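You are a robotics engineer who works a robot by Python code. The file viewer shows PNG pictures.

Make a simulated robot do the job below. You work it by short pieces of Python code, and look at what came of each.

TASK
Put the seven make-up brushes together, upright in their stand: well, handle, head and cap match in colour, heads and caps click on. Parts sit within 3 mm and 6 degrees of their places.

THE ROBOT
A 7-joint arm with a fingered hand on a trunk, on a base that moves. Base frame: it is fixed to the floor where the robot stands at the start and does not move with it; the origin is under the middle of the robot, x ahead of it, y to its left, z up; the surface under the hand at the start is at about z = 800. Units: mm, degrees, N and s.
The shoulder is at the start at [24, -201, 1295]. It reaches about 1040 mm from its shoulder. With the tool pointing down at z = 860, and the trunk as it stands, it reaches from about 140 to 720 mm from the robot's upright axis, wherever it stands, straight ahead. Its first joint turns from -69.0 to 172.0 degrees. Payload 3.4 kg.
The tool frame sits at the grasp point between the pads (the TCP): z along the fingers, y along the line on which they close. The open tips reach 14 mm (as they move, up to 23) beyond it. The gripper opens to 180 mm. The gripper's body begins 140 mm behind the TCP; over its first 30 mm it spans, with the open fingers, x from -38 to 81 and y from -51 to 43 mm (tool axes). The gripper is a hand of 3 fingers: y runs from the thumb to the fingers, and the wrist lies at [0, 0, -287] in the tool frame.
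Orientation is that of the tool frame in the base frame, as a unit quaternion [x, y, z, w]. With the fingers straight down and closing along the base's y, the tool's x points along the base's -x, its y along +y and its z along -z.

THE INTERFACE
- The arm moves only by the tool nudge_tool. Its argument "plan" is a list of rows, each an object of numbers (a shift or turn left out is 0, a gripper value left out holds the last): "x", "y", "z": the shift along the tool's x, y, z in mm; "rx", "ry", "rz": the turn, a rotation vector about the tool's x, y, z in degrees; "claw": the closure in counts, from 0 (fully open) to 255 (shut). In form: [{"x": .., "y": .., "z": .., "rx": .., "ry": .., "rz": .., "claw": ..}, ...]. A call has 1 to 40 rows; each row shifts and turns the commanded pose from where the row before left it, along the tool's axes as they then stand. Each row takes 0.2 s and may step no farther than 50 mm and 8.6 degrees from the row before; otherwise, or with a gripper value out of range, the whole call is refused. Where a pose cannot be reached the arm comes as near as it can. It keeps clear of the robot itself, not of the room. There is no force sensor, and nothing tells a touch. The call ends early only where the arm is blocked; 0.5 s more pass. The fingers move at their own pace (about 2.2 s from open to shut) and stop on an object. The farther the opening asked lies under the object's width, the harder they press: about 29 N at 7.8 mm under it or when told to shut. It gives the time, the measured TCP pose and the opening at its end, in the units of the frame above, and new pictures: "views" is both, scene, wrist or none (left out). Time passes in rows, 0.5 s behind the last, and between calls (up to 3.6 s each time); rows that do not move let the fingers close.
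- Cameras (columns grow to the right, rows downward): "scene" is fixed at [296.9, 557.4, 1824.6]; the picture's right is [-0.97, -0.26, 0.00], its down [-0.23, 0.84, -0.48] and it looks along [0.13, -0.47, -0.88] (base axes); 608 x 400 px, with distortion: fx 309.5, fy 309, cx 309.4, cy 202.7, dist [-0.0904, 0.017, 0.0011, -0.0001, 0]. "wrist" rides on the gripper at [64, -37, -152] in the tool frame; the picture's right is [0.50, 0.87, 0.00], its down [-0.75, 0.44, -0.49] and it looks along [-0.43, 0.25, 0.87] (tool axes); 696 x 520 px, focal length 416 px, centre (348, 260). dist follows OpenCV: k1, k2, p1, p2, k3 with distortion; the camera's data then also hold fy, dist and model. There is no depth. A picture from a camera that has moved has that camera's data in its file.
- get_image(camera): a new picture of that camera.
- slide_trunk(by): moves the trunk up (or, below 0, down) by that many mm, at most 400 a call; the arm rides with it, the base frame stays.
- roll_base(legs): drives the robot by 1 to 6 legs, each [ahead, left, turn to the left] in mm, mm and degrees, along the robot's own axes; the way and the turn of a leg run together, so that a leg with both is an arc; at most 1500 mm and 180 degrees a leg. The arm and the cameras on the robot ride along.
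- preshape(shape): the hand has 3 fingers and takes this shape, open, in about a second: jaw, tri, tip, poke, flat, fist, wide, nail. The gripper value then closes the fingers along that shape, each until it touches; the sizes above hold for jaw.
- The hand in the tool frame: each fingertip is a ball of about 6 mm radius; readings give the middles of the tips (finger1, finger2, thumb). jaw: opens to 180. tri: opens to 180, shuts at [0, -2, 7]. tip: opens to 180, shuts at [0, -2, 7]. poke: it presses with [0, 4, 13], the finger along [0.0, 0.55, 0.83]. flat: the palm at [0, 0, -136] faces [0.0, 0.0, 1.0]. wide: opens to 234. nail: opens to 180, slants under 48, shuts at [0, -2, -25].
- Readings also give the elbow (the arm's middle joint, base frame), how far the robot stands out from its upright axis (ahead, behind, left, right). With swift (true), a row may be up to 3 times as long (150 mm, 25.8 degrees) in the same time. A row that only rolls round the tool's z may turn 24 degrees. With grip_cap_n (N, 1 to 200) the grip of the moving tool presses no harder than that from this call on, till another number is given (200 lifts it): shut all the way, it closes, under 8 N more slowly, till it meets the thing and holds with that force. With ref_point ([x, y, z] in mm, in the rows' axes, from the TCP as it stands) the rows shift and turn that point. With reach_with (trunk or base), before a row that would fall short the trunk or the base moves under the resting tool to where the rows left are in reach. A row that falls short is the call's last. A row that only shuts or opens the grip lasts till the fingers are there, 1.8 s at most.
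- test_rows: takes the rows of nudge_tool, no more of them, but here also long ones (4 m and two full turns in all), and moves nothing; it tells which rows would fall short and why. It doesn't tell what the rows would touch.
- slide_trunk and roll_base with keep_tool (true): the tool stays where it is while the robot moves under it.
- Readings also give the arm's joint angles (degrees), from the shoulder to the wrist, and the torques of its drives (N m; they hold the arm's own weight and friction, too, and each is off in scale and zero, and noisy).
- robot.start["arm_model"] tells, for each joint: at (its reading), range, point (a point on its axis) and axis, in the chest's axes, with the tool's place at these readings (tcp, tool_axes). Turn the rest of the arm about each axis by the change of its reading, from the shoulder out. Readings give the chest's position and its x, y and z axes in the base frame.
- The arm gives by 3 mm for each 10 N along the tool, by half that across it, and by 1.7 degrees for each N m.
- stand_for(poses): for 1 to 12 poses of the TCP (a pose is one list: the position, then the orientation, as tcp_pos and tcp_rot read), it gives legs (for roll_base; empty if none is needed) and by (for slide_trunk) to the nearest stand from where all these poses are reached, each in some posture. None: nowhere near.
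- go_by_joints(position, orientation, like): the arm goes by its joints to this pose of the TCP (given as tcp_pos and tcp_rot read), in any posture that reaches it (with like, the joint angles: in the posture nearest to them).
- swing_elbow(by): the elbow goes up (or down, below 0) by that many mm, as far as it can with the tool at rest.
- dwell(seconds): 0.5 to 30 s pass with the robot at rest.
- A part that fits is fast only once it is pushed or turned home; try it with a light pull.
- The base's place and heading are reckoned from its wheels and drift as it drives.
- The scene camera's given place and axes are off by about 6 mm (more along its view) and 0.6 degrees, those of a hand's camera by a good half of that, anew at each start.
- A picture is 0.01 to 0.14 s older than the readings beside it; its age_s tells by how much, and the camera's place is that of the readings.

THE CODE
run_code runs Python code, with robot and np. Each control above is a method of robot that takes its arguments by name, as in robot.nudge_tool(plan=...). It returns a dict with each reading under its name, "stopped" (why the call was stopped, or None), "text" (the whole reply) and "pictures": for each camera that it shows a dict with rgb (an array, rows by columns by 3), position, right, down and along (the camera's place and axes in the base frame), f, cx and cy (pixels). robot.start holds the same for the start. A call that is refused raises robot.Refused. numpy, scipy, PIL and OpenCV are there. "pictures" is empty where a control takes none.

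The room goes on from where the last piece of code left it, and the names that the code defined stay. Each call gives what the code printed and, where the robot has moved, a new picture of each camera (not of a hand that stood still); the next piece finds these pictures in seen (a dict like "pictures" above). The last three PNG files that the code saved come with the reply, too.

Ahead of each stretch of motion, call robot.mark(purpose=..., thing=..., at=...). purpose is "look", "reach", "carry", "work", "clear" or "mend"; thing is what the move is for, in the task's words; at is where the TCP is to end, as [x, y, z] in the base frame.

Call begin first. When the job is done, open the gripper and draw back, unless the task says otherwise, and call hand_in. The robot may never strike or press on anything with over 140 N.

Request:
begin()

```text
The code runs in /workdir/runs/start0.
time_s: 0.0
tcp_pos: [347.4, -453.8, 1124.5]
tcp_rot: [0.0, 1.0, 0.001, 0.0]
gripper_width: 180.0
shape: jaw
fingertips: [[82.4, 48.5, 6.7], [-82.8, 48.2, 7.6], [0.2, -95.8, 6.9]]
joint angles: [30.7, 106.6, -16.5, 132.0, 110.0, -90.9, -54.5]
joint torques: [5.26, 15.46, 9.0, -1.76, -0.78, -0.01, -0.03]
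elbow: [-0.2, -569.2, 1399.5]
trunk travel left (down, up): [-401.0, 142.0]
robot x, y, heading: [1.2, -1.4, 0.0]
stands out: [439.0, 256.0, 238.0, 663.0]
chest position: [5.0, -8.4, 1295.0]
chest axes: [[0.9999, 0.0001, -0.0158], [0.0, 1.0, 0.0059], [0.0158, -0.0059, 0.9999]]
at 0 s; pictures: scene, wrist
```

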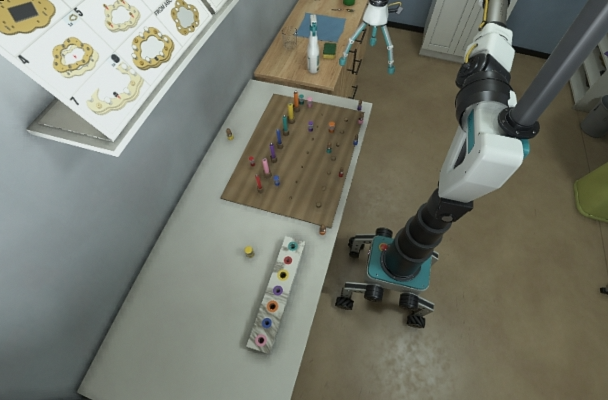

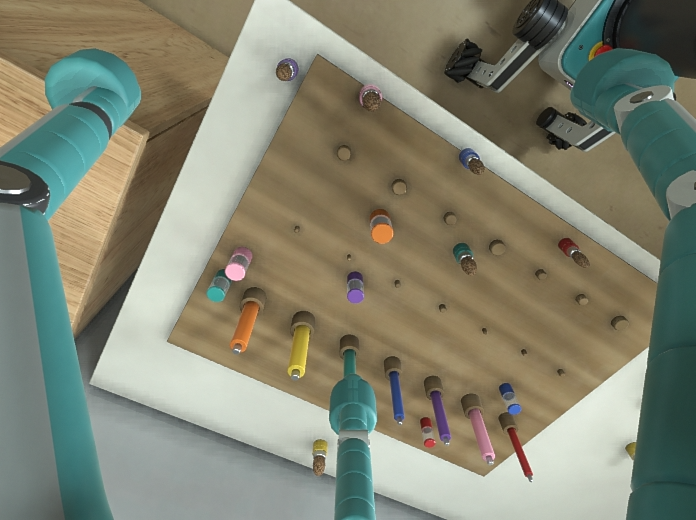

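```python
import numpy as np, cv2, json
from PIL import Image
s=robot.start
for k,v in s.items():
    if k not in('pictures',): print(k, v)
for c,p in s['pictures'].items():
    print(c,{k:v for k,v in p.items() if k!='rgb'}, p['rgb'].shape)
sc=s['pictures']['scene']['rgb']; wr=s['pictures']['wrist']['rgb']
Image.fromarray(sc[70:250,200:390]).resize((190*6,180*6),Image.BICUBIC).save('a.png')
Image.fromarray(sc[210:370,210:350]).resize((140*6,160*6),Image.BICUBIC).save('b.png')
Image.fromarray(wr).resize((696*2,520*2),Image.BICUBIC).save('c.png')
```

```text
stopped None
text time_s: 0.0
tcp_pos: [347.4, -453.8, 1124.5]
tcp_rot: [0.0, 1.0, 0.001, 0.0]
gripper_width: 180.0
shape: jaw
fingertips: [[82.4, 48.5, 6.7], [-82.8, 48.2, 7.6], [0.2, -95.8, 6.9]]
joint angles: [30.7, 106.6, -16.5, 132.0, 110.0, -90.9, -54.5]
joint torques: [5.26, 15.46, 9.0, -1.76, -0.78, -0.01, -0.03]
elbow: [-0.2, -569.2, 1399.5]
trunk travel left (down, up): [-401.0, 142.0]
robot x, y, heading: [1.2, -1.4, 0.0]
stands out: [439.0, 256.0, 238.0, 663.0]
chest position: [5.0, -8.4, 1295.0]
chest axes: [[0.9999, 0.0001, -0.0158], [0.0, 1.0, 0.0059], [0.0158, -0.0059, 0.9999]]
time_s 0.0
tcp_pos [347.4, -453.8, 1124.5]
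tcp_rot [0.0, 1.0, 0.001, 0.0]
gripper_width 180.0
shape jaw
fingertips [[82.4, 48.5, 6.7], [-82.8, 48.2, 7.6], [0.2, -95.8, 6.9]]
joint angles [30.7, 106.6, -16.5, 132.0, 110.0, -90.9, -54.5]
joint torques [5.26, 15.46, 9.0, -1.76, -0.78, -0.01, -0.03]
elbow [-0.2, -569.2, 1399.5]
trunk travel left (down, up) [-401.0, 142.0]
robot x, y, heading [1.2, -1.4, 0.0]
stands out [439.0, 256.0, 238.0, 663.0]
chest position [5.0, -8.4, 1295.0]
chest axes [[0.9999, 0.0001, -0.0158], [0.0, 1.0, 0.0059], [0.0158, -0.0059, 0.9999]]
arm_model {'at': [30.74, 106.64, -16.5, 132.04, 110.04, -90.92, -54.49], 'range': [[-66.0, 170.0], [-23.0, 147.0], [-147.0, 147.0], [2.0, 144.0], [-164.0, 164.0], [-115.0, 115.0], [-172.0, 172.0]], 'point': [[18.5, -118.4, 1.3], [18.5, -193.3, 1.7], [1.6, -303.8, 30.8], [-7.1, -564.0, 106.8], [102.6, -522.5, 121.0], [337.6, -436.1, 127.7], [338.5, -436.7, 72.7]], 'axis': [[-0.0001, -1.0, 0.0059], [-0.8589, -0.0029, -0.5122], [-0.1468, -0.9566, 0.2516], [-0.2265, 0.2801, 0.9328], [0.8134, 0.5813, 0.0229], [0.581, -0.8137, 0.0181], [0.0162, -0.0107, -0.9998]], 'slides': [False, False, False, False, False, False, False], 'tcp': [342.2, -439.1, -159.4], 'tool_axes': [[-0.9999, -0.0005, -0.0162], [-0.0003, 0.9999, -0.0107], [0.0162, -0.0107, -0.9998]]}
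scene {'position': array([ 296.9,  557.4, 1824.6]), 'right': array([-0.9654, -0.2609,  0.    ]), 'down': array([-0.2284,  0.845 , -0.4835]), 'along': array([ 0.1261, -0.4667, -0.8754]), 'f': 309.5, 'cx': 309.4, 'cy': 202.7, 'fy': 309.0, 'dist': array([-0.0904,  0.017 ,  0.0011, -0.0001,  0.    ]), 'model': 'radial', 'age_s': 0.033} (400, 608, 3)
wrist {'position': array([ 283.6, -490.3, 1274.3]), 'right': array([-5.004e-01,  8.658e-01,  7.000e-04]), 'down': array([0.7532, 0.4349, 0.4934]), 'along': array([ 0.4269,  0.2475, -0.8698]), 'f': 415.9, 'cx': 348.0, 'cy': 260.0, 'age_s': 0.031} (520, 696, 3)
at 0 s; pictures: a.png, b.png, c.png
```

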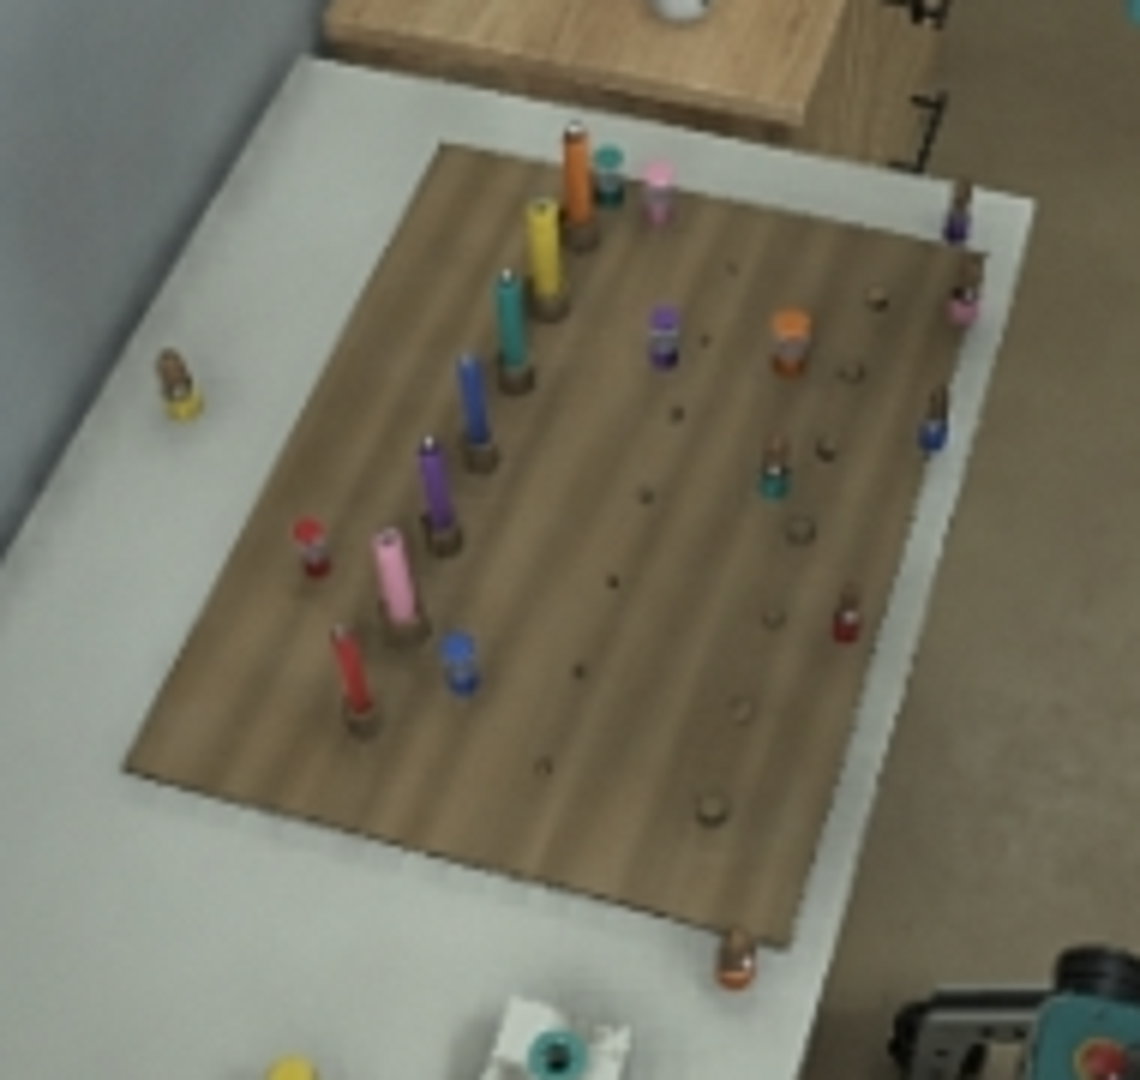

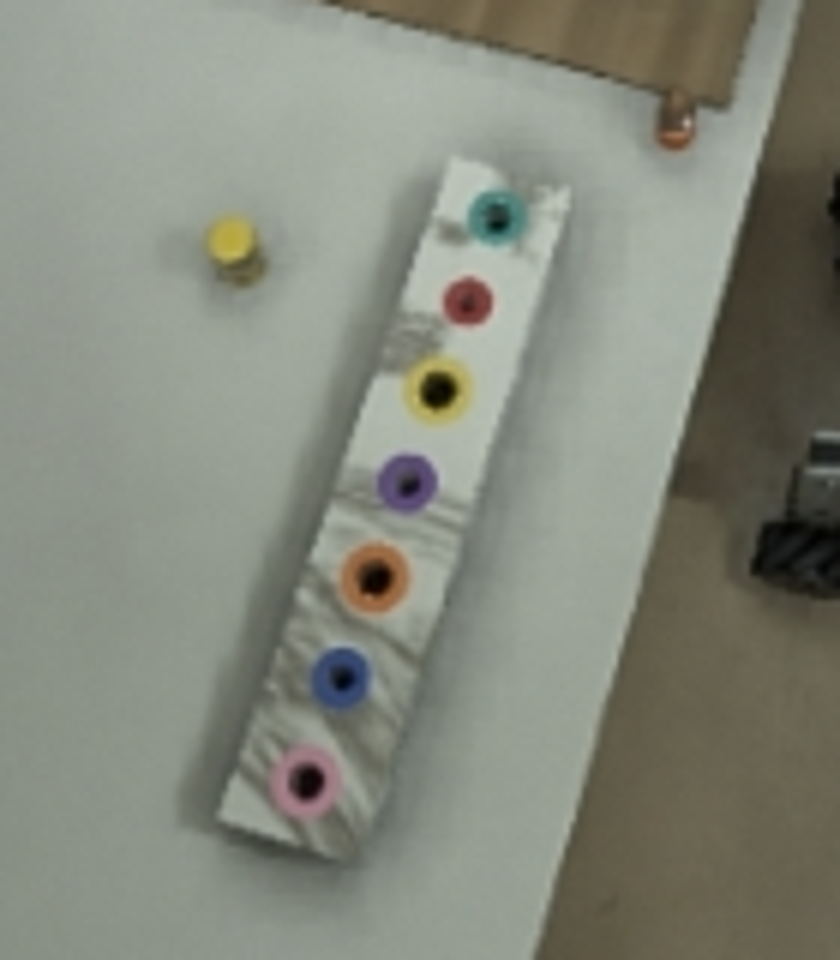

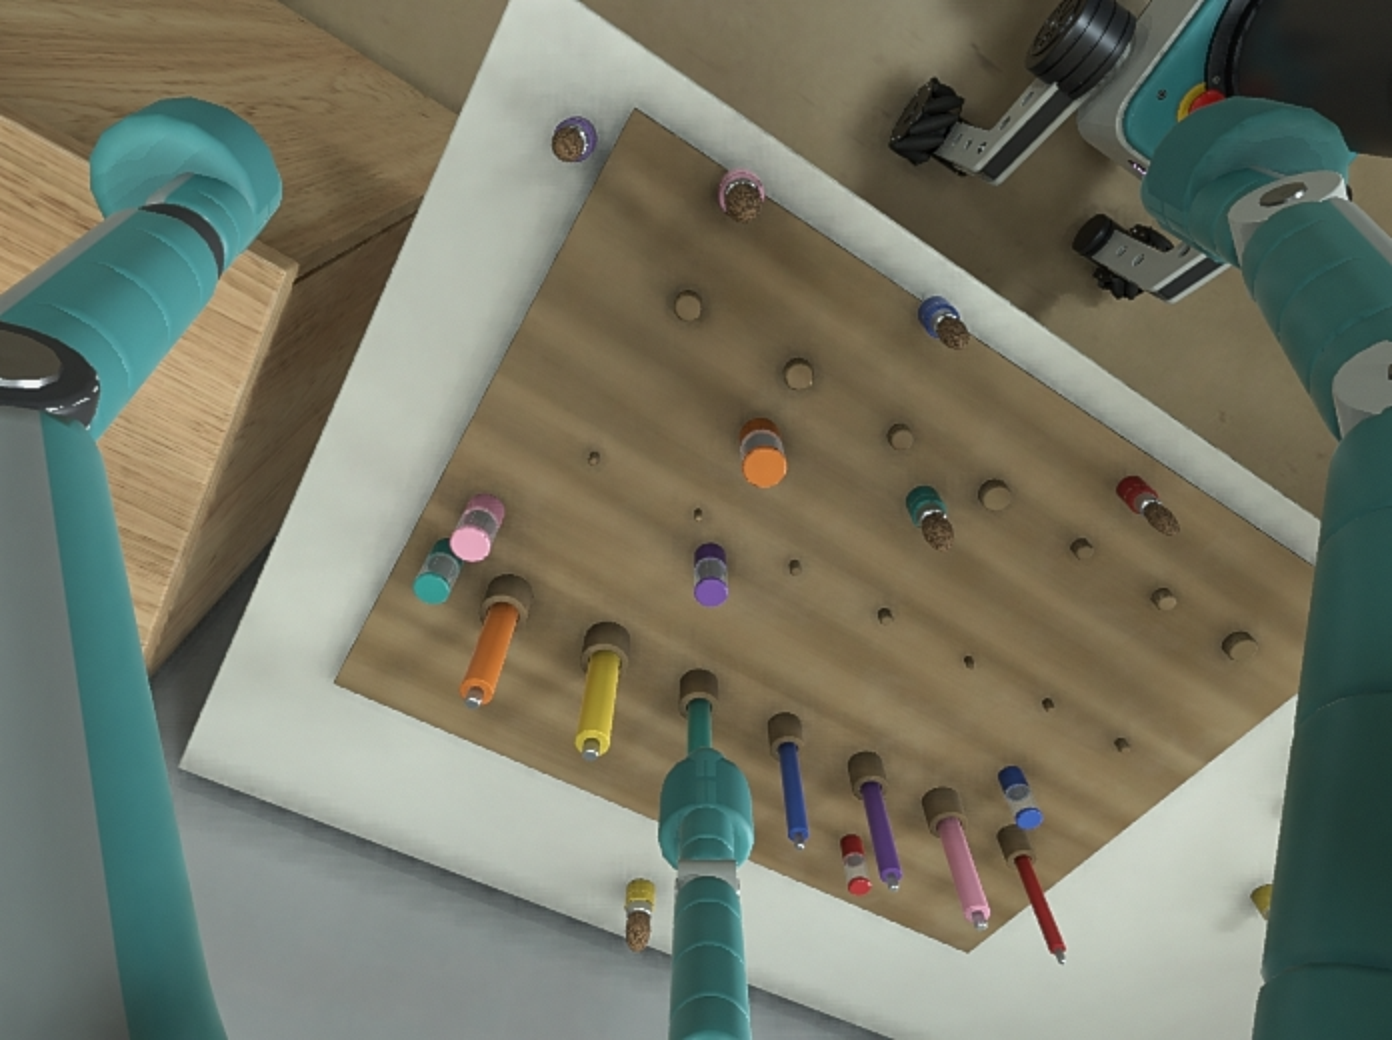

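```python
from scipy.spatial.transform import Rotation as Rot
from scipy.optimize import least_squares
def grab(cam,n=4):
    ims=[];p=None
    for i in range(n):
        r=robot.get_image(camera=cam)
        p=r['pictures'][cam]; ims.append(p['rgb'].astype(float))
    p=dict(p); p['rgb']=np.clip(np.mean(ims,0)+.5,0,255).astype(np.uint8); p['rgbf']=np.mean(ims,0)
    return p
def proj(p,X):
    X=np.atleast_2d(np.array(X,float))-p['position']
    x=X@p['right'];y=X@p['down'];z=X@p['along']
    x=x/z;y=y/z
    if 'dist' in p:
        k1,k2,p1,p2,k3=p['dist'];r2=x*x+y*y;d=1+k1*r2+k2*r2*r2+k3*r2**3
        x,y=x*d+2*p1*x*y+p2*(r2+2*x*x),y*d+p1*(r2+2*y*y)+2*p2*x*y
    return np.stack([p['f']*x+p['cx'],p.get('fy',p['f'])*y+p['cy']],1)
def ray(p,uv):
    x=(uv[0]-p['cx'])/p['f'];y=(uv[1]-p['cy'])/p.get('fy',p['f'])
    if 'dist' in p:
        x,y=cv2.undistortPoints(np.array([[[x,y]]],float),np.eye(3),np.array(p['dist']))[0,0]
    d=p['right']*x+p['down']*y+p['along'];return d/np.linalg.norm(d)
def onz(p,uv,z):
    d=ray(p,uv);return p['position']+d*(z-p['position'][2])/d[2]
def tri(obs):
    A=np.zeros((3,3));b=np.zeros(3)
    for p,uv in obs:
        d=ray(p,uv);M=np.eye(3)-np.outer(d,d);A+=M;b+=M@p['position']
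    X=np.linalg.solve(A,b)
    return X,[np.round(proj(p,X)[0]-uv,1) for p,uv in obs]
from PIL import ImageDraw
def crop(p,box,k=6,name=None,pts=None,grid=10):
    x0,y0,x1,y1=[int(v) for v in box]
    im=Image.fromarray(p['rgb']).crop((x0,y0,x1,y1)).resize(((x1-x0)*k,(y1-y0)*k),Image.BICUBIC)
    d=ImageDraw.Draw(im)
    if grid:
        for x in range((x0//grid+1)*grid,x1,grid):
            X=(x-x0+.5)*k; d.line([X,0,X,6],fill=(255,255,0)); d.text((X-8,7),str(x),fill=(255,255,0))
        for y in range((y0//grid+1)*grid,y1,grid):
            Y=(y-y0+.5)*k; d.line([0,Y,6,Y],fill=(255,255,0)); d.text((8,Y-5),str(y),fill=(255,255,0))
    if pts is not None:
        for u,v in pts:
            X=(u-x0+.5)*k;Y=(v-y0+.5)*k; d.ellipse([X-1,Y-1,X+1,Y+1],fill=(255,0,0))
    if name: im.save(name)
    return im
r=robot.get_image(camera='wrist'); print(r['text'])
W0=grab('wrist',6); S0=grab('scene',8)
crop(W0,(190,190,400,400),6,'a.png',grid=20)
crop(W0,(370,330,560,500),7,'b.png',grid=20)
crop(W0,(260,40,640,340),4,'c.png',grid=20)
```

```text
taken
at 0 s; pictures: a.png, b.png, c.png
```

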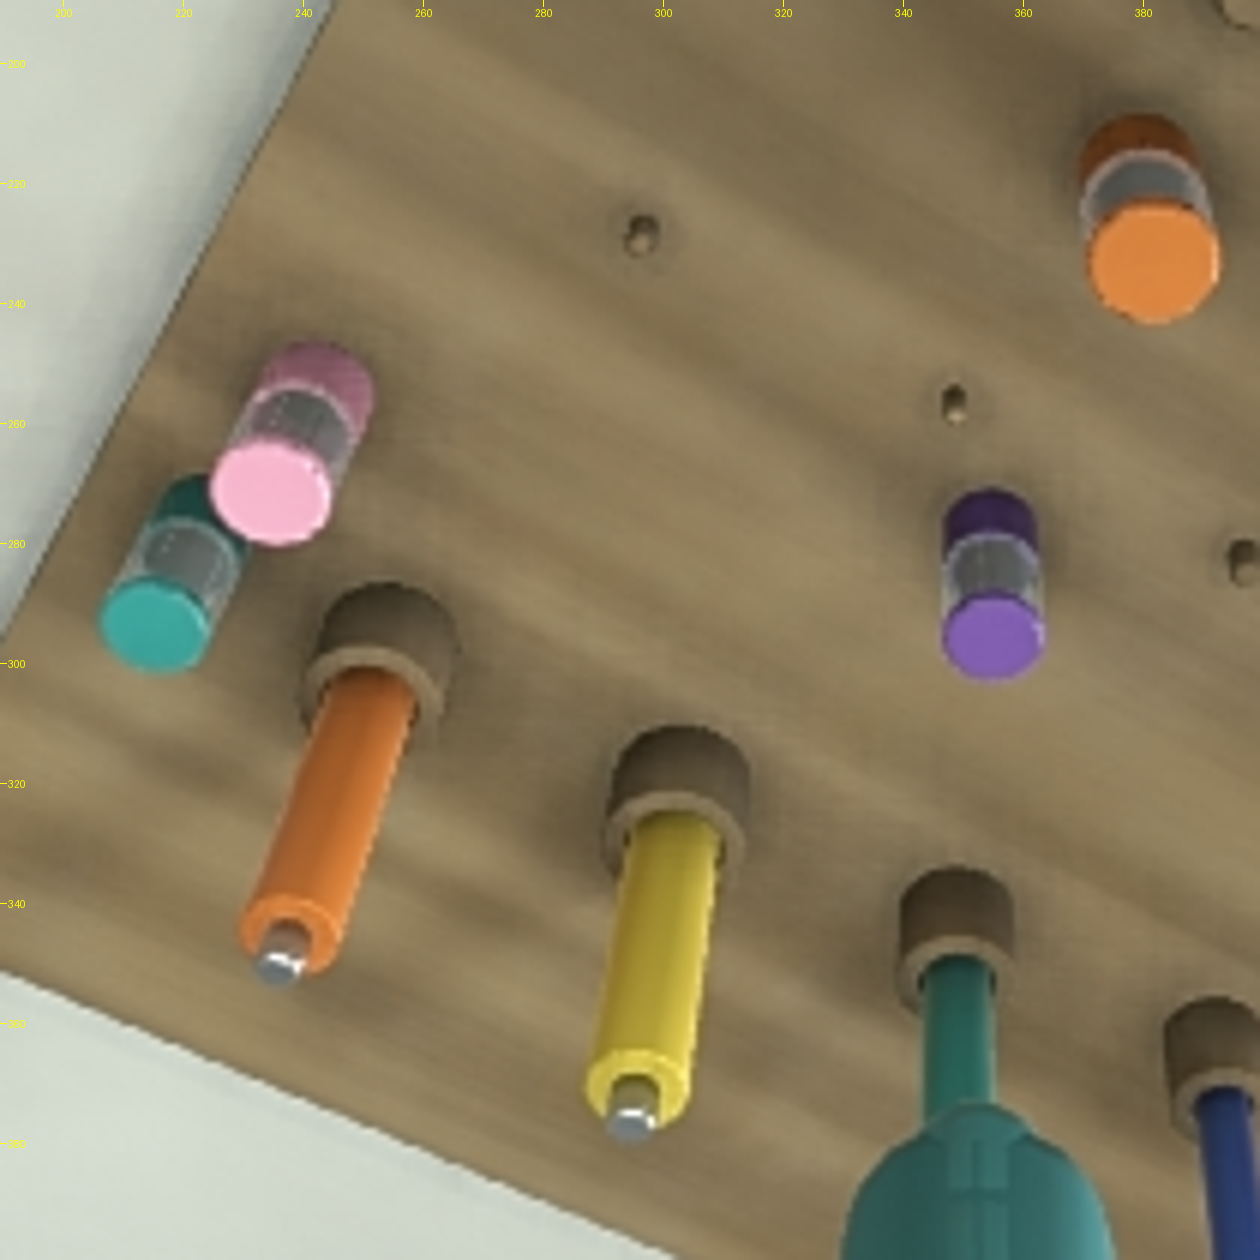

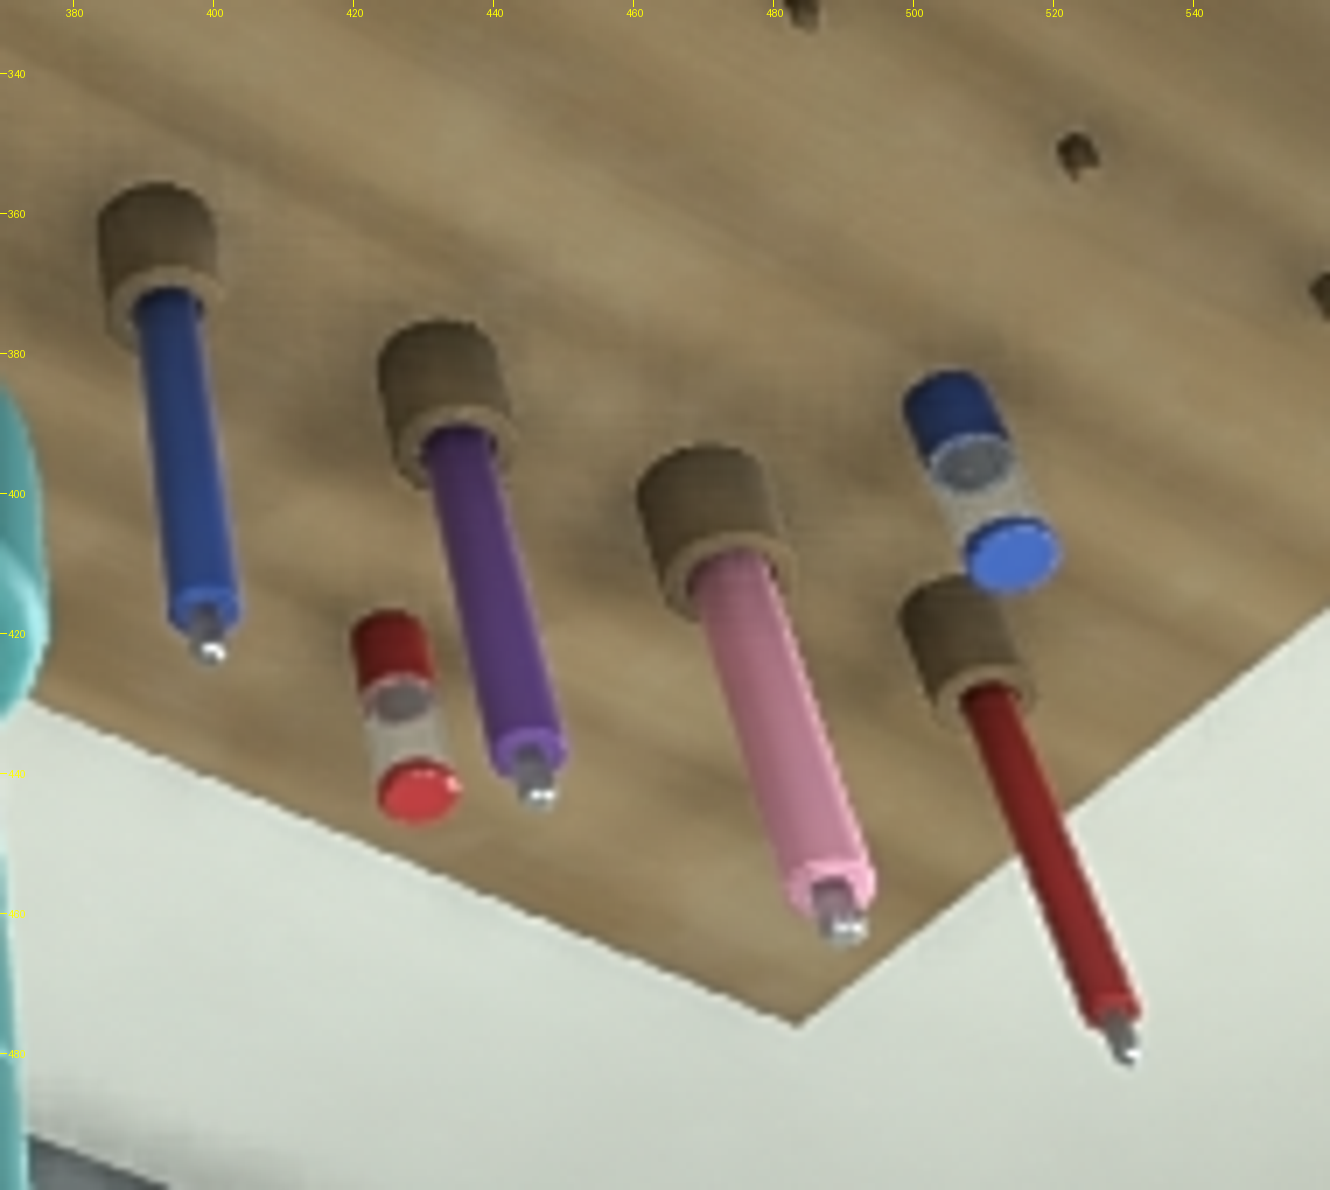

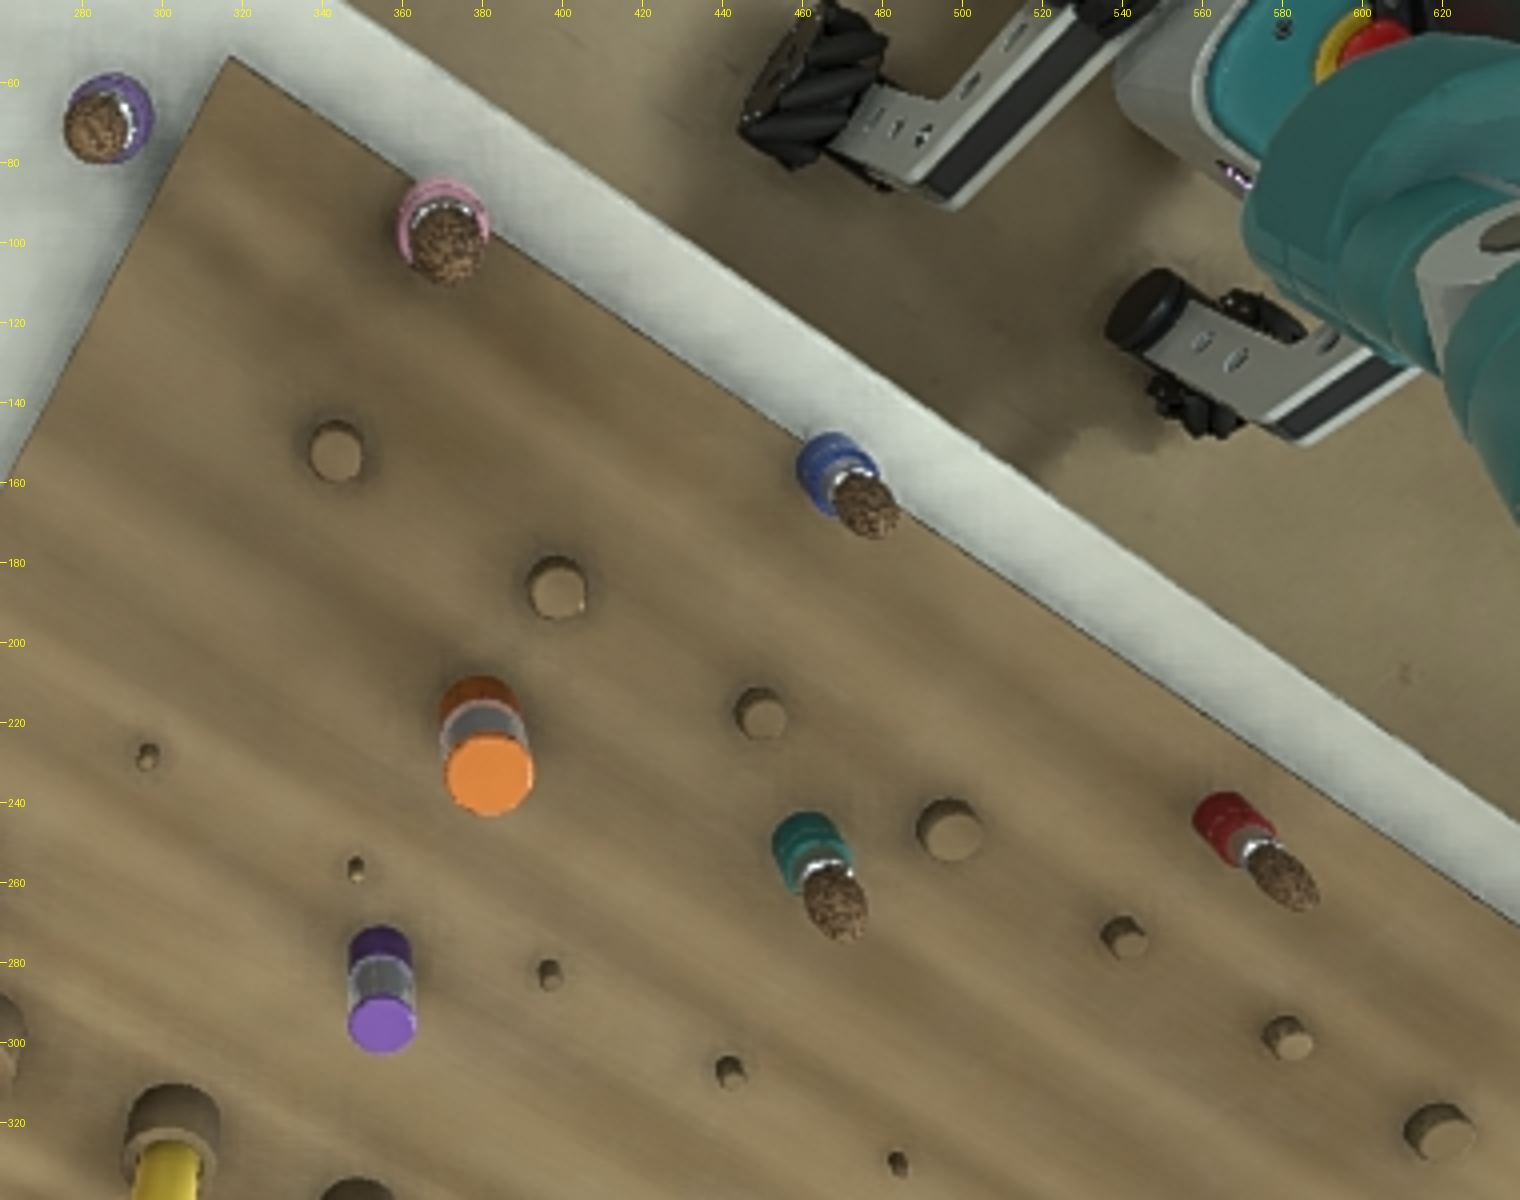

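```python
def sA(X,Y): return (200+X/6-.5,70+Y/6-.5)
def sB(X,Y): return (210+X/6-.5,210+Y/6-.5)
def wA(X,Y): return (190+X/6-.5,190+Y/6-.5)
def wB(X,Y): return (370+X/7-.5,330+Y/7-.5)
def wC(X,Y): return (260+X/4-.5,40+Y/4-.5)
def w2(X,Y): return (X/2-.5,Y/2-.5)
F={'H_or':(sA(575,130),wA(280,968)),'H_ye':(sA(542,205),wA(631,1126)),'H_bl':(sA(467,357),wB(211,652)),'H_pu':(sA(429,442),wB(540,797)),'H_pi':(sA(388,537),wB(845,930)),'H_re':(sA(338,630),wB(1127,1055)),
'C_te':(sA(608,158),wA(155,627)),'C_pi':(sA(659,175),wA(271,494)),'C_pu':(sA(664,320),wA(993,638)),'C_or':(sA(791,324),wA(1154,263)),'C_bl':(sA(458,646),wB(1012,556)),'C_re':(sA(308,531),wB(419,793)),
'tray1':(sA(441,143),w2(335,684)),'tray2':(sA(986,253),wC(230,56)),'tray3':(sA(123,769),wB(797,1026)),
'tab':(sA(302,55),w2(180,767)),
'peg1':(sA(877,297),wC(336,455)),'peg7':(sA(712,808),wC(1443,1138)),'peg4':(sA(800,528),wC(951,835)),
'sp1':(sA(731,266),wA(640,243)),'sp7':(sA(543,764),w2(1123,747))}
for k,(a,b) in F.items():
    X,e=tri([(S0,a),(W0,b)]);print(k,X.round(1),e)
for k,uv in dict(te=(497,217),re=(468,301),ye=(438,390),pu=(408,483),orr=(376,578),bl=(341,678),pi=(306,781)).items():
    print(k,[onz(S0,sB(*uv),z).round(1) for z in (830,850)])
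print('ycap',onz(S0,sB(232,238),845), 'ohead',onz(S0,sB(675,135),803))
crop(S0,(230,225,320,360),9,'a.png')
crop(S0,(215,115,345,260),8,'b.png')
crop(W0,(300,425,345,485),16,'c.png')
```

```text
H_or [ 627.9 -438.5  913.4] [array([0.1, 0.1]), array([-0.3,  0.3])]
H_ye [ 630.1 -362.   912.6] [array([-0.2, -0.2]), array([ 0.7, -0.8])]
H_bl [ 633.8 -211.7  915.3] [array([0.1, 0.1]), array([-0.2,  0.2])]
H_pu [ 634.6 -136.9  916.8] [array([-0.,  0.]), array([ 0. , -0.1])]
H_pi [636.2 -61.  916.1] [array([-0.2, -0.2]), array([ 0.5, -0.7])]
H_re [639.9  13.2 917.4] [array([0.1, 0.1]), array([-0.2,  0.3])]
C_te [ 618.6 -487.1  847.1] [array([0.2, 0.2]), array([-0.6,  0.6])]
C_pi [ 576.4 -478.7  847.6] [array([0.2, 0.2]), array([-0.6,  0.7])]
C_pu [ 533.9 -336.4  848.8] [array([0.3, 0.3]), array([-0.7,  0.9])]
C_or [ 445.1 -354.2  850.8] [array([0.5, 0.3]), array([-1.4,  1.8])]
C_bl [587.1 -33.9 852.3] [array([0.2, 0.1]), array([-0.3,  0.4])]
C_re [711.8 -95.8 850.8] [array([0., 0.]), array([ 0., -0.])]
tray1 [ 766.7 -517.3  803.2] [array([0.1, 0.1]), array([-0.2,  0.2])]
tray2 [ 324.6 -504.2  809.4] [array([0.7, 0.3]), array([-1.7,  3.2])]
tray3 [779.5  82.7 808.7] [array([-0.3, -0.2]), array([ 0.4, -0.6])]
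tab [ 916.9 -597.2  797. ] [array([0. , 0.1]), array([-0.1,  0.1])]
peg1 [ 396.  -432.1  814.3] [array([0.4, 0.2]), array([-1.1,  1.6])]
peg7 [408.4  17.8 816.9] [array([0.2, 0.1]), array([-0.4,  0.3])]
peg4 [ 403.  -207.3  816.3] [array([0.5, 0.2]), array([-1.1,  1.3])]
sp1 [ 507.9 -435.5  812.3] [array([0.4, 0.3]), array([-1.1,  1.4])]
sp7 [518.5  14.4 815.7] [array([0.2, 0.1]), array([-0.4,  0.4])]
te [array([452.6, 204.4, 830. ]), array([449.5, 211.5, 850. ])]
re [array([454. , 256.4, 830. ]), array([450.8, 262.5, 850. ])]
ye [array([455. , 309.2, 830. ]), array([451.8, 314.2, 850. ])]
pu [array([455.3, 361.9, 830. ]), array([452.1, 365.8, 850. ])]
orr [array([456.3, 413.7, 830. ]), array([453.1, 416.6, 850. ])]
bl [array([458. , 466.2, 830. ]), array([454.8, 468.1, 850. ])]
pi [array([459.1, 518.1, 830. ]), array([455.9, 518.9, 850. ])]
ycap [589.79537827 260.83215988 845.        ] ohead [369.08435478 116.99695224 803.        ]
at 0 s; pictures: a.png, b.png, c.png
```

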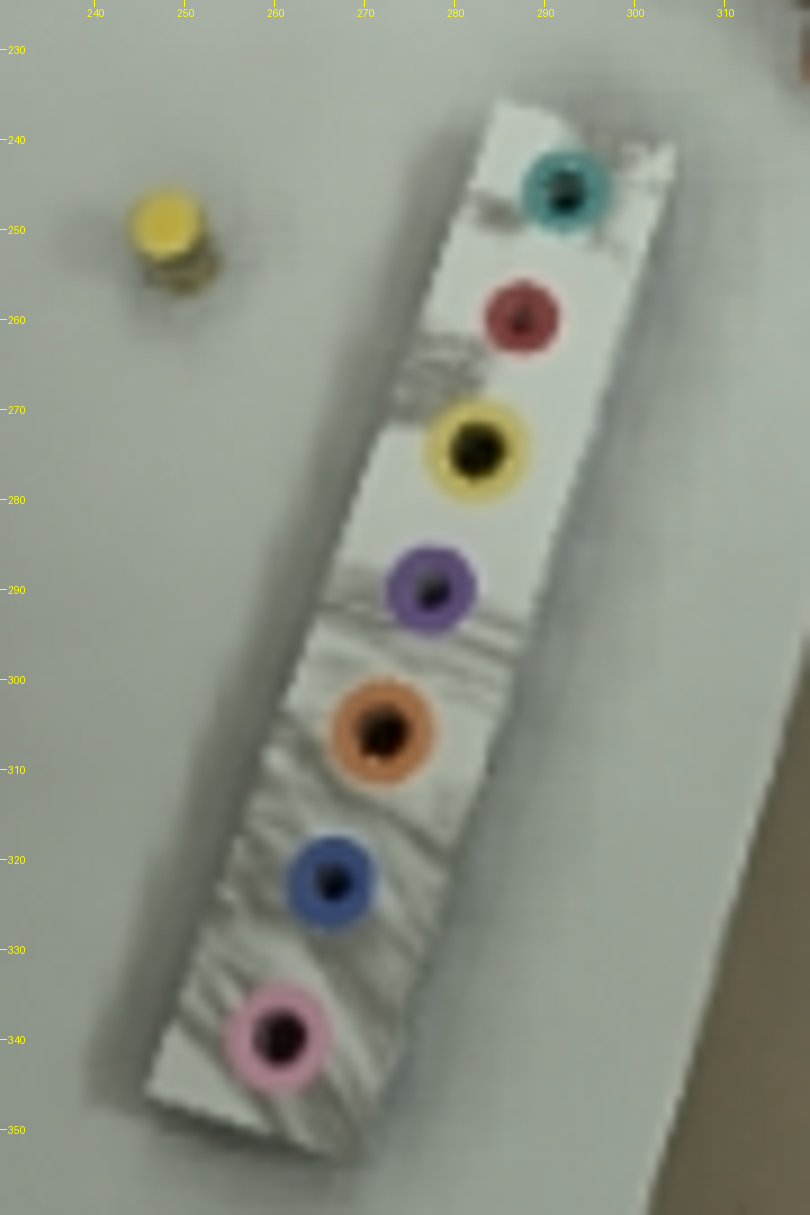

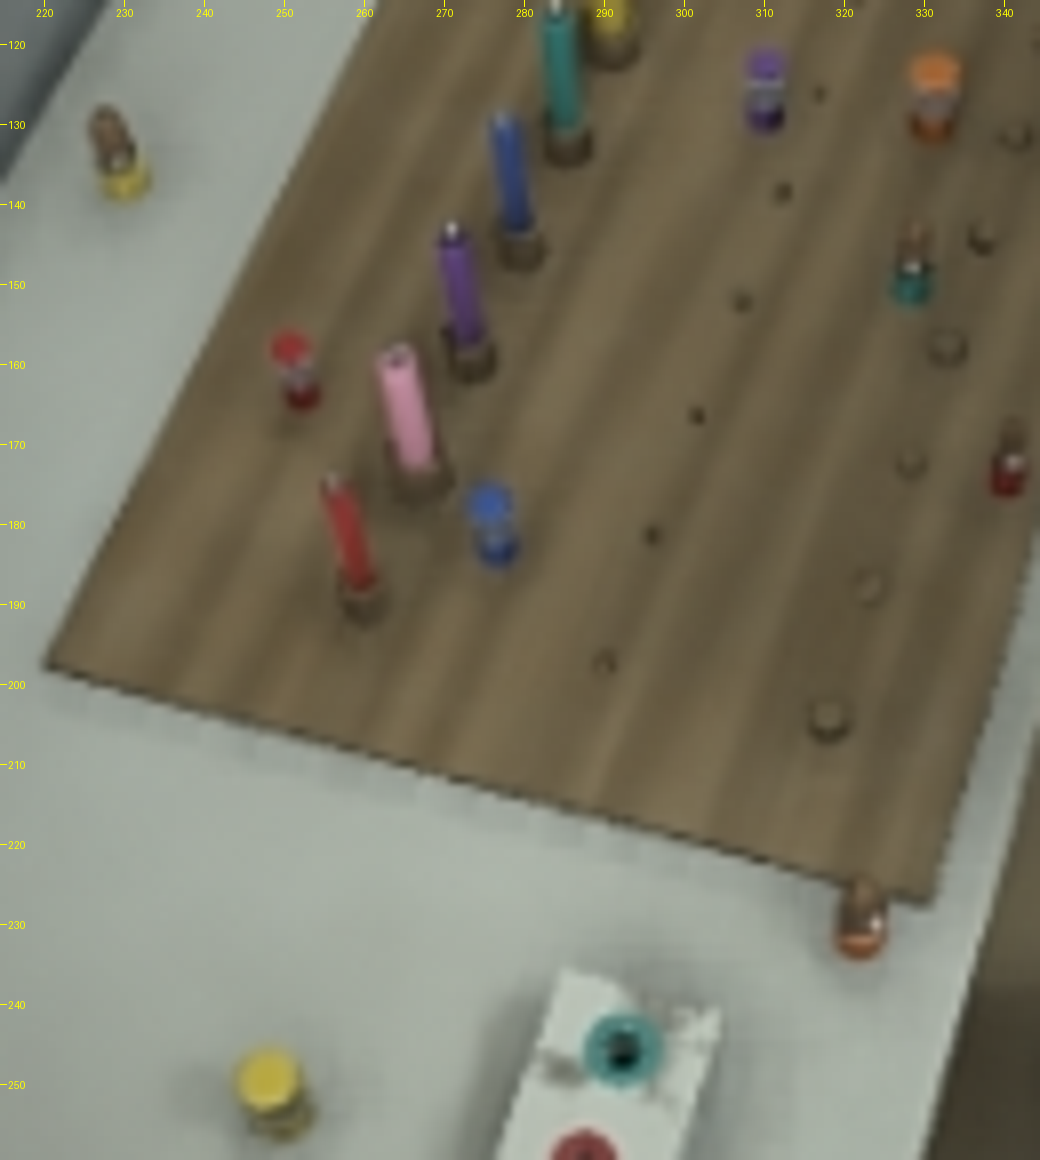

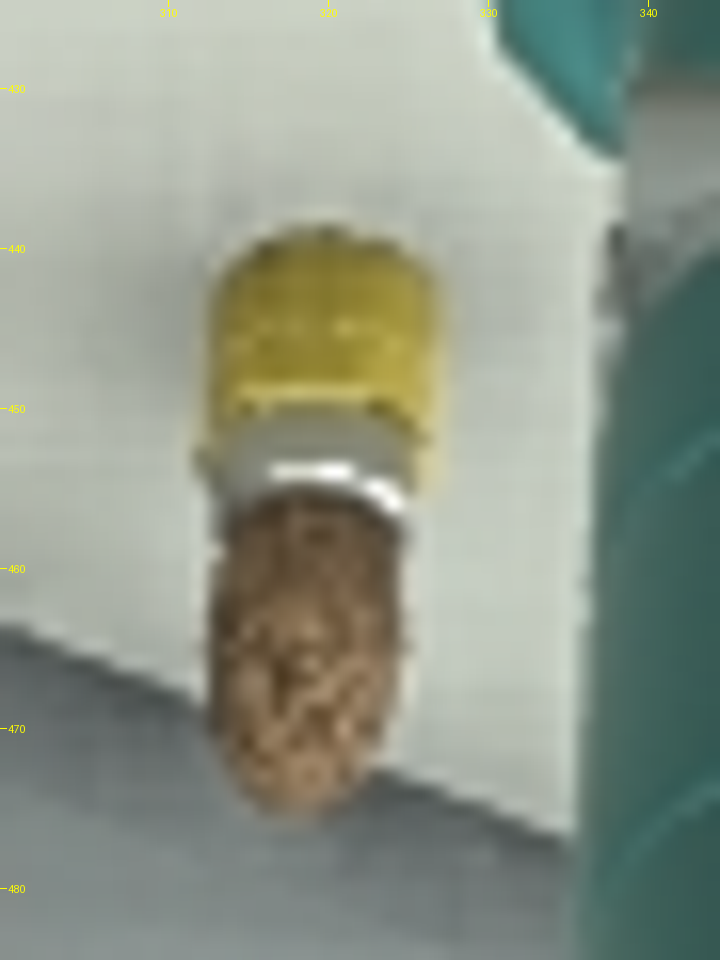

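```python
crop(S0,(325,0,425,90),11,'a.png')
crop(S0,(300,190,470,350),7,'b.png')
tips=np.array(s['fingertips']);R0=Rot.from_quat(s['tcp_rot']).as_matrix();P0=np.array(s['tcp_pos'])
tw=(R0@tips.T).T+P0
print(proj(W0,tw),proj(S0,tw))
crop(W0,(0,0,696,520),2,'c.png',pts=proj(W0,tw),grid=50)
print(R0.T@(W0['position']-P0),R0.T@W0['right'],R0.T@W0['down'],R0.T@W0['along'])
```

```text
[[578.90788958 108.83663115]
 [347.76897034 391.44365545]
 [115.49348835 105.60938309]] [[389.49418178  71.04408743]
 [343.60915924  62.83821274]
 [372.62563821  43.83822441]]
[  63.8         -36.2003273  -149.87270033] [0.5004     0.86579967 0.0010316 ] [-0.7532      0.43588593 -0.49252921] [-0.4269      0.24575991  0.87029326]
at 0 s; pictures: a.png, b.png, c.png
```

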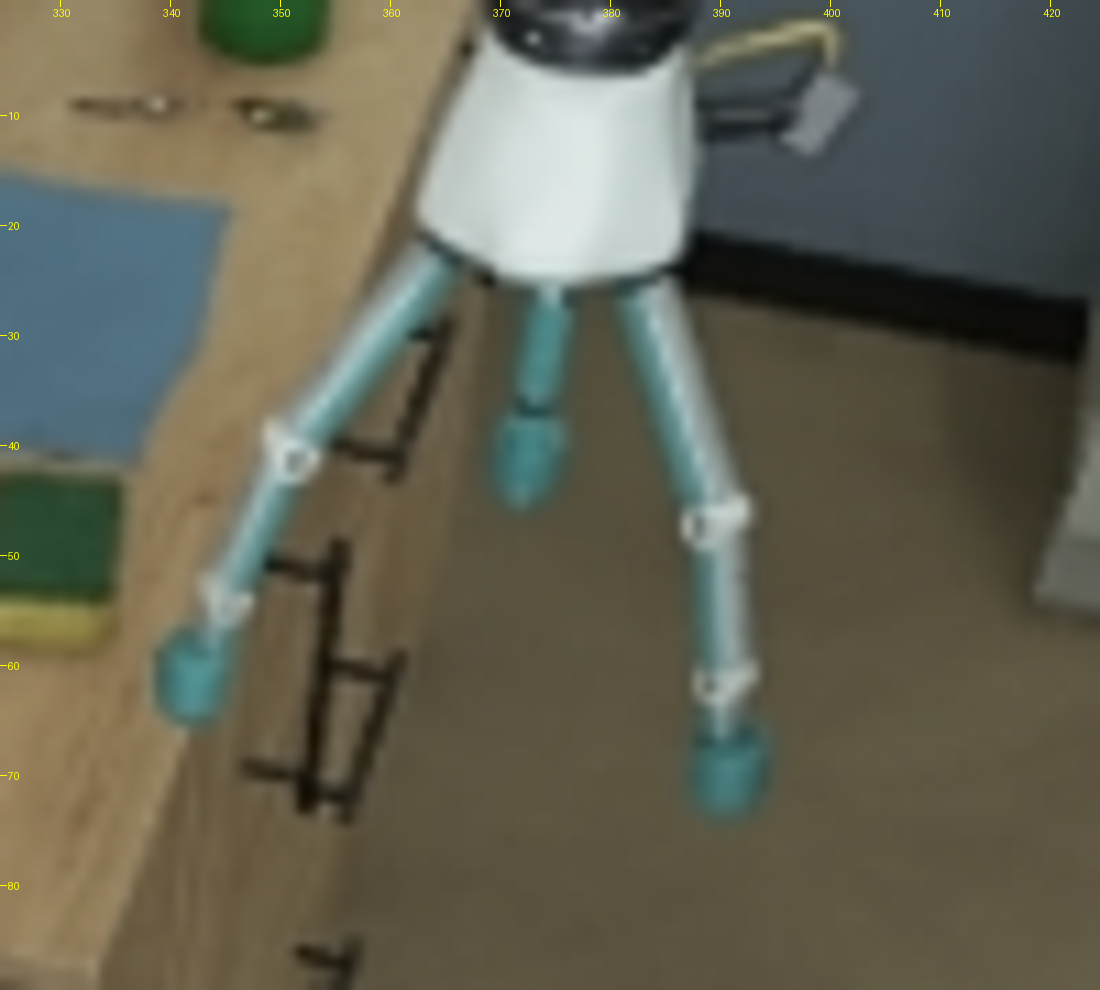

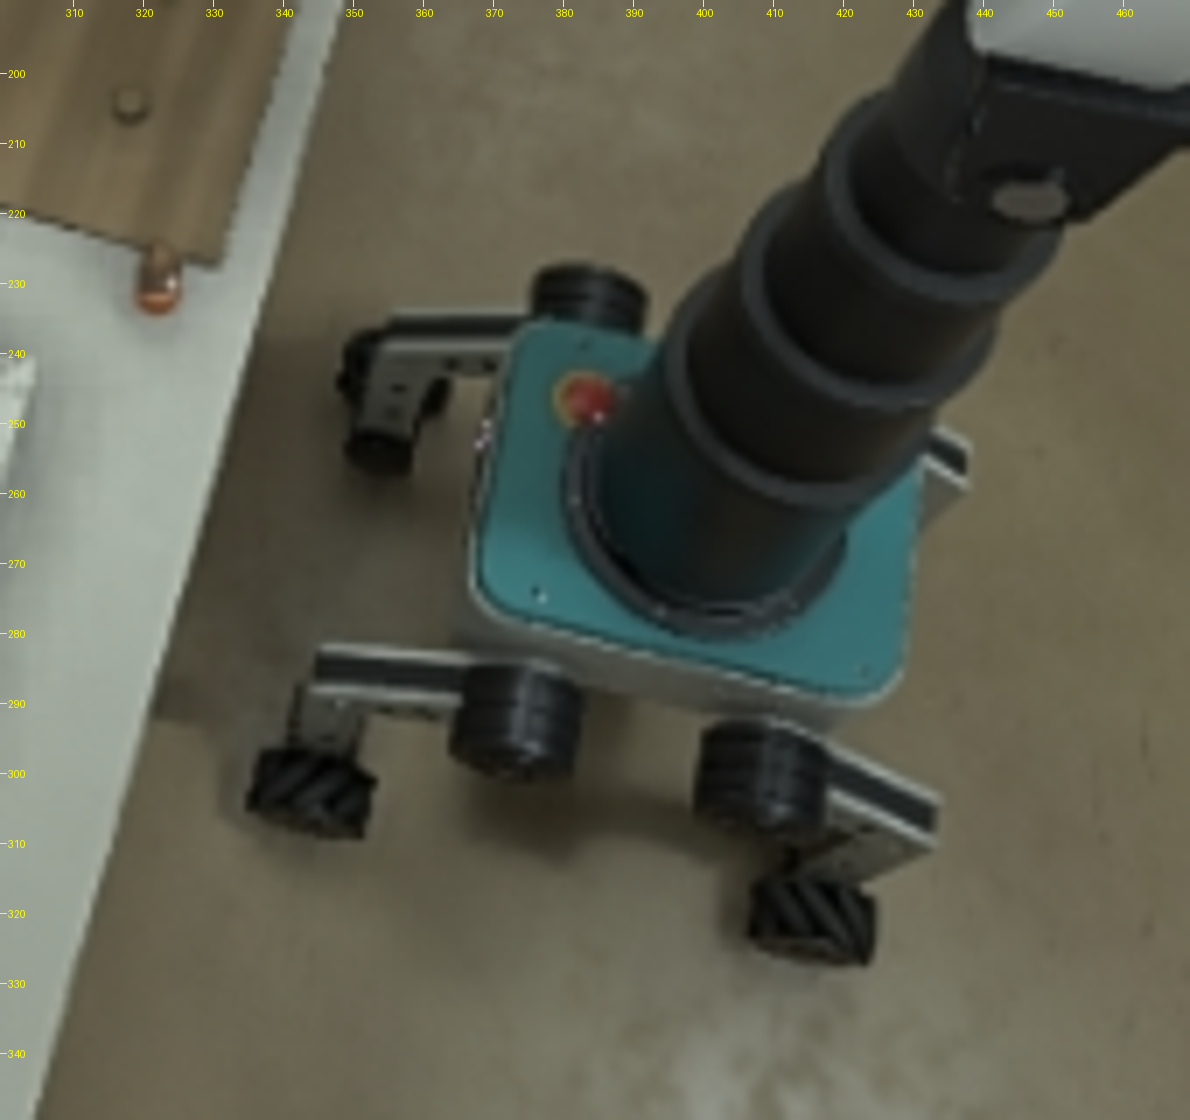

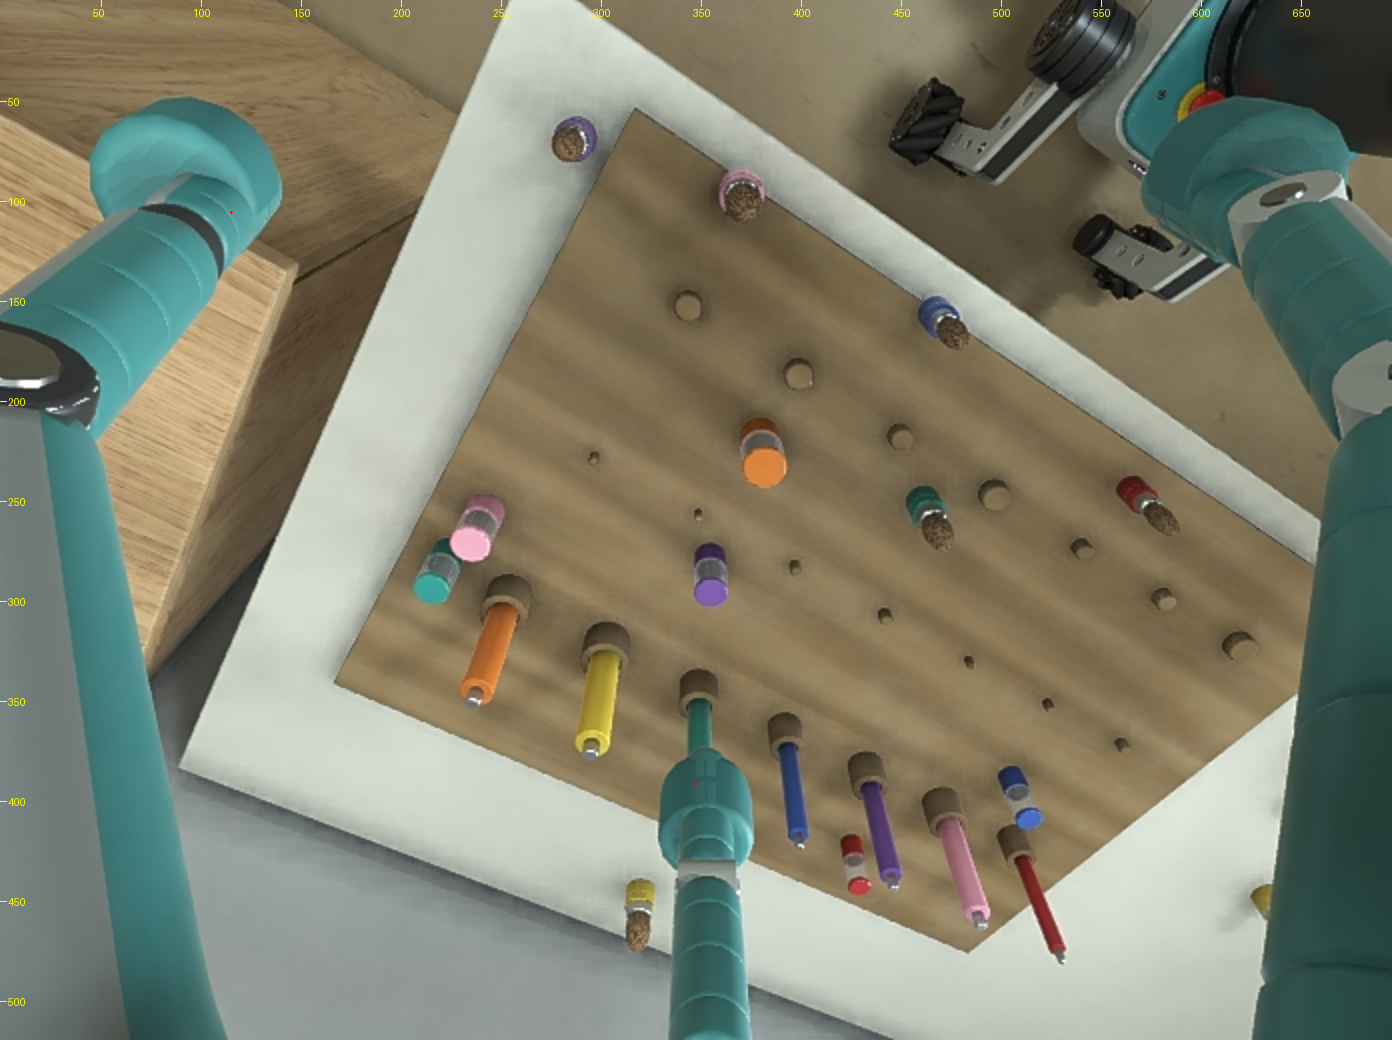

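```python
def Rdown(yaw):  # tool z down; yaw about base z from the start orientation
    return Rot.from_euler('z',yaw,degrees=True).as_matrix()@np.diag([-1.,1,-1])
def Q(R): return list(Rot.from_matrix(R).as_quat())
def row(Pa,Ra,Pb,Rb):
    d=Ra.T@(np.array(Pb)-Pa); rv=Rot.from_matrix(Ra.T@Rb).as_rotvec(degrees=True)
    return dict(x=float(d[0]),y=float(d[1]),z=float(d[2]),rx=float(rv[0]),ry=float(rv[1]),rz=float(rv[2]))
r=robot.test_rows(plan=[row(P0,R0,[456,519,950],Rdown(0))]);print(r)
r=robot.test_rows(plan=[row(P0,R0,[630,-438,900],Rdown(0))]);print(r)
for yaw in (0,45,90):
    poses=[[456,519,930]+Q(Rdown(yaw)),[452,208,930]+Q(Rdown(yaw)),[628,-438,890]+Q(Rdown(yaw)),[640,13,890]+Q(Rdown(yaw))]
    print(yaw,robot.stand_for(poses=[[float(v) for v in p] for p in poses]))
print(robot.stand_for(poses=[[860,-245,820]+[float(v) for v in Q(Rdown(0))]]))
```

```text
{'stopped': None, 'text': 'would fall short: row 1 (row 1: joint 2 at its end (1 is at the shoulder); short by 184.0 mm and 0.0 degrees; no clear posture reaches the last pose from here; it does with the base 0.0 mm ahead and 200.0 to the left; with reach_with the robot looks for a place from which the rows are in reach)\nfingertips at the last pose, as now bent (base frame): [[371.0, 569.0, 941.0], [537.0, 569.0, 941.0], [454.0, 425.0, 942.0]]', 'would fall short': 'row 1 (row 1: joint 2 at its end (1 is at the shoulder); short by 184.0 mm and 0.0 degrees; no clear posture reaches the last pose from here; it does with the base 0.0 mm ahead and 200.0 to the left; with reach_with the robot looks for a place from which the rows are in reach)', 'fingertips at the last pose, as now bent (base frame)': [[371.0, 569.0, 941.0], [537.0, 569.0, 941.0], [454.0, 425.0, 942.0]], 'pictures': {}}
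{'stopped': None, 'text': 'every row is in reach\nfingertips at the last pose, as now bent (base frame): [[546.0, -388.0, 893.0], [712.0, -388.0, 893.0], [629.0, -532.0, 894.0]]', 'every row is in reach': '', 'fingertips at the last pose, as now bent (base frame)': [[546.0, -388.0, 893.0], [712.0, -388.0, 893.0], [629.0, -532.0, 894.0]], 'pictures': {}}
0 {'stopped': None, 'text': 'legs: [[150.0, 150.0, 0.0], [0.0, 0.0, 15.0]]\nby: -100.0', 'legs': [[150.0, 150.0, 0.0], [0.0, 0.0, 15.0]], 'by': -100.0, 'pictures': {}}
45 {'stopped': None, 'text': 'legs: [[150.0, 150.0, 0.0], [0.0, 0.0, 15.0]]\nby: 0.0', 'legs': [[150.0, 150.0, 0.0], [0.0, 0.0, 15.0]], 'by': 0.0, 'pictures': {}}
90 {'stopped': None, 'text': 'legs: [[150.0, 150.0, 0.0], [0.0, 0.0, 15.0]]\nby: 0.0', 'legs': [[150.0, 150.0, 0.0], [0.0, 0.0, 15.0]], 'by': 0.0, 'pictures': {}}
{'stopped': None, 'text': 'legs: [[150.0, 0.0, 0.0]]\nby: -300.0', 'legs': [[150.0, 0.0, 0.0]], 'by': -300.0, 'pictures': {}}
at 0 s; pictures: scene, wrist
```

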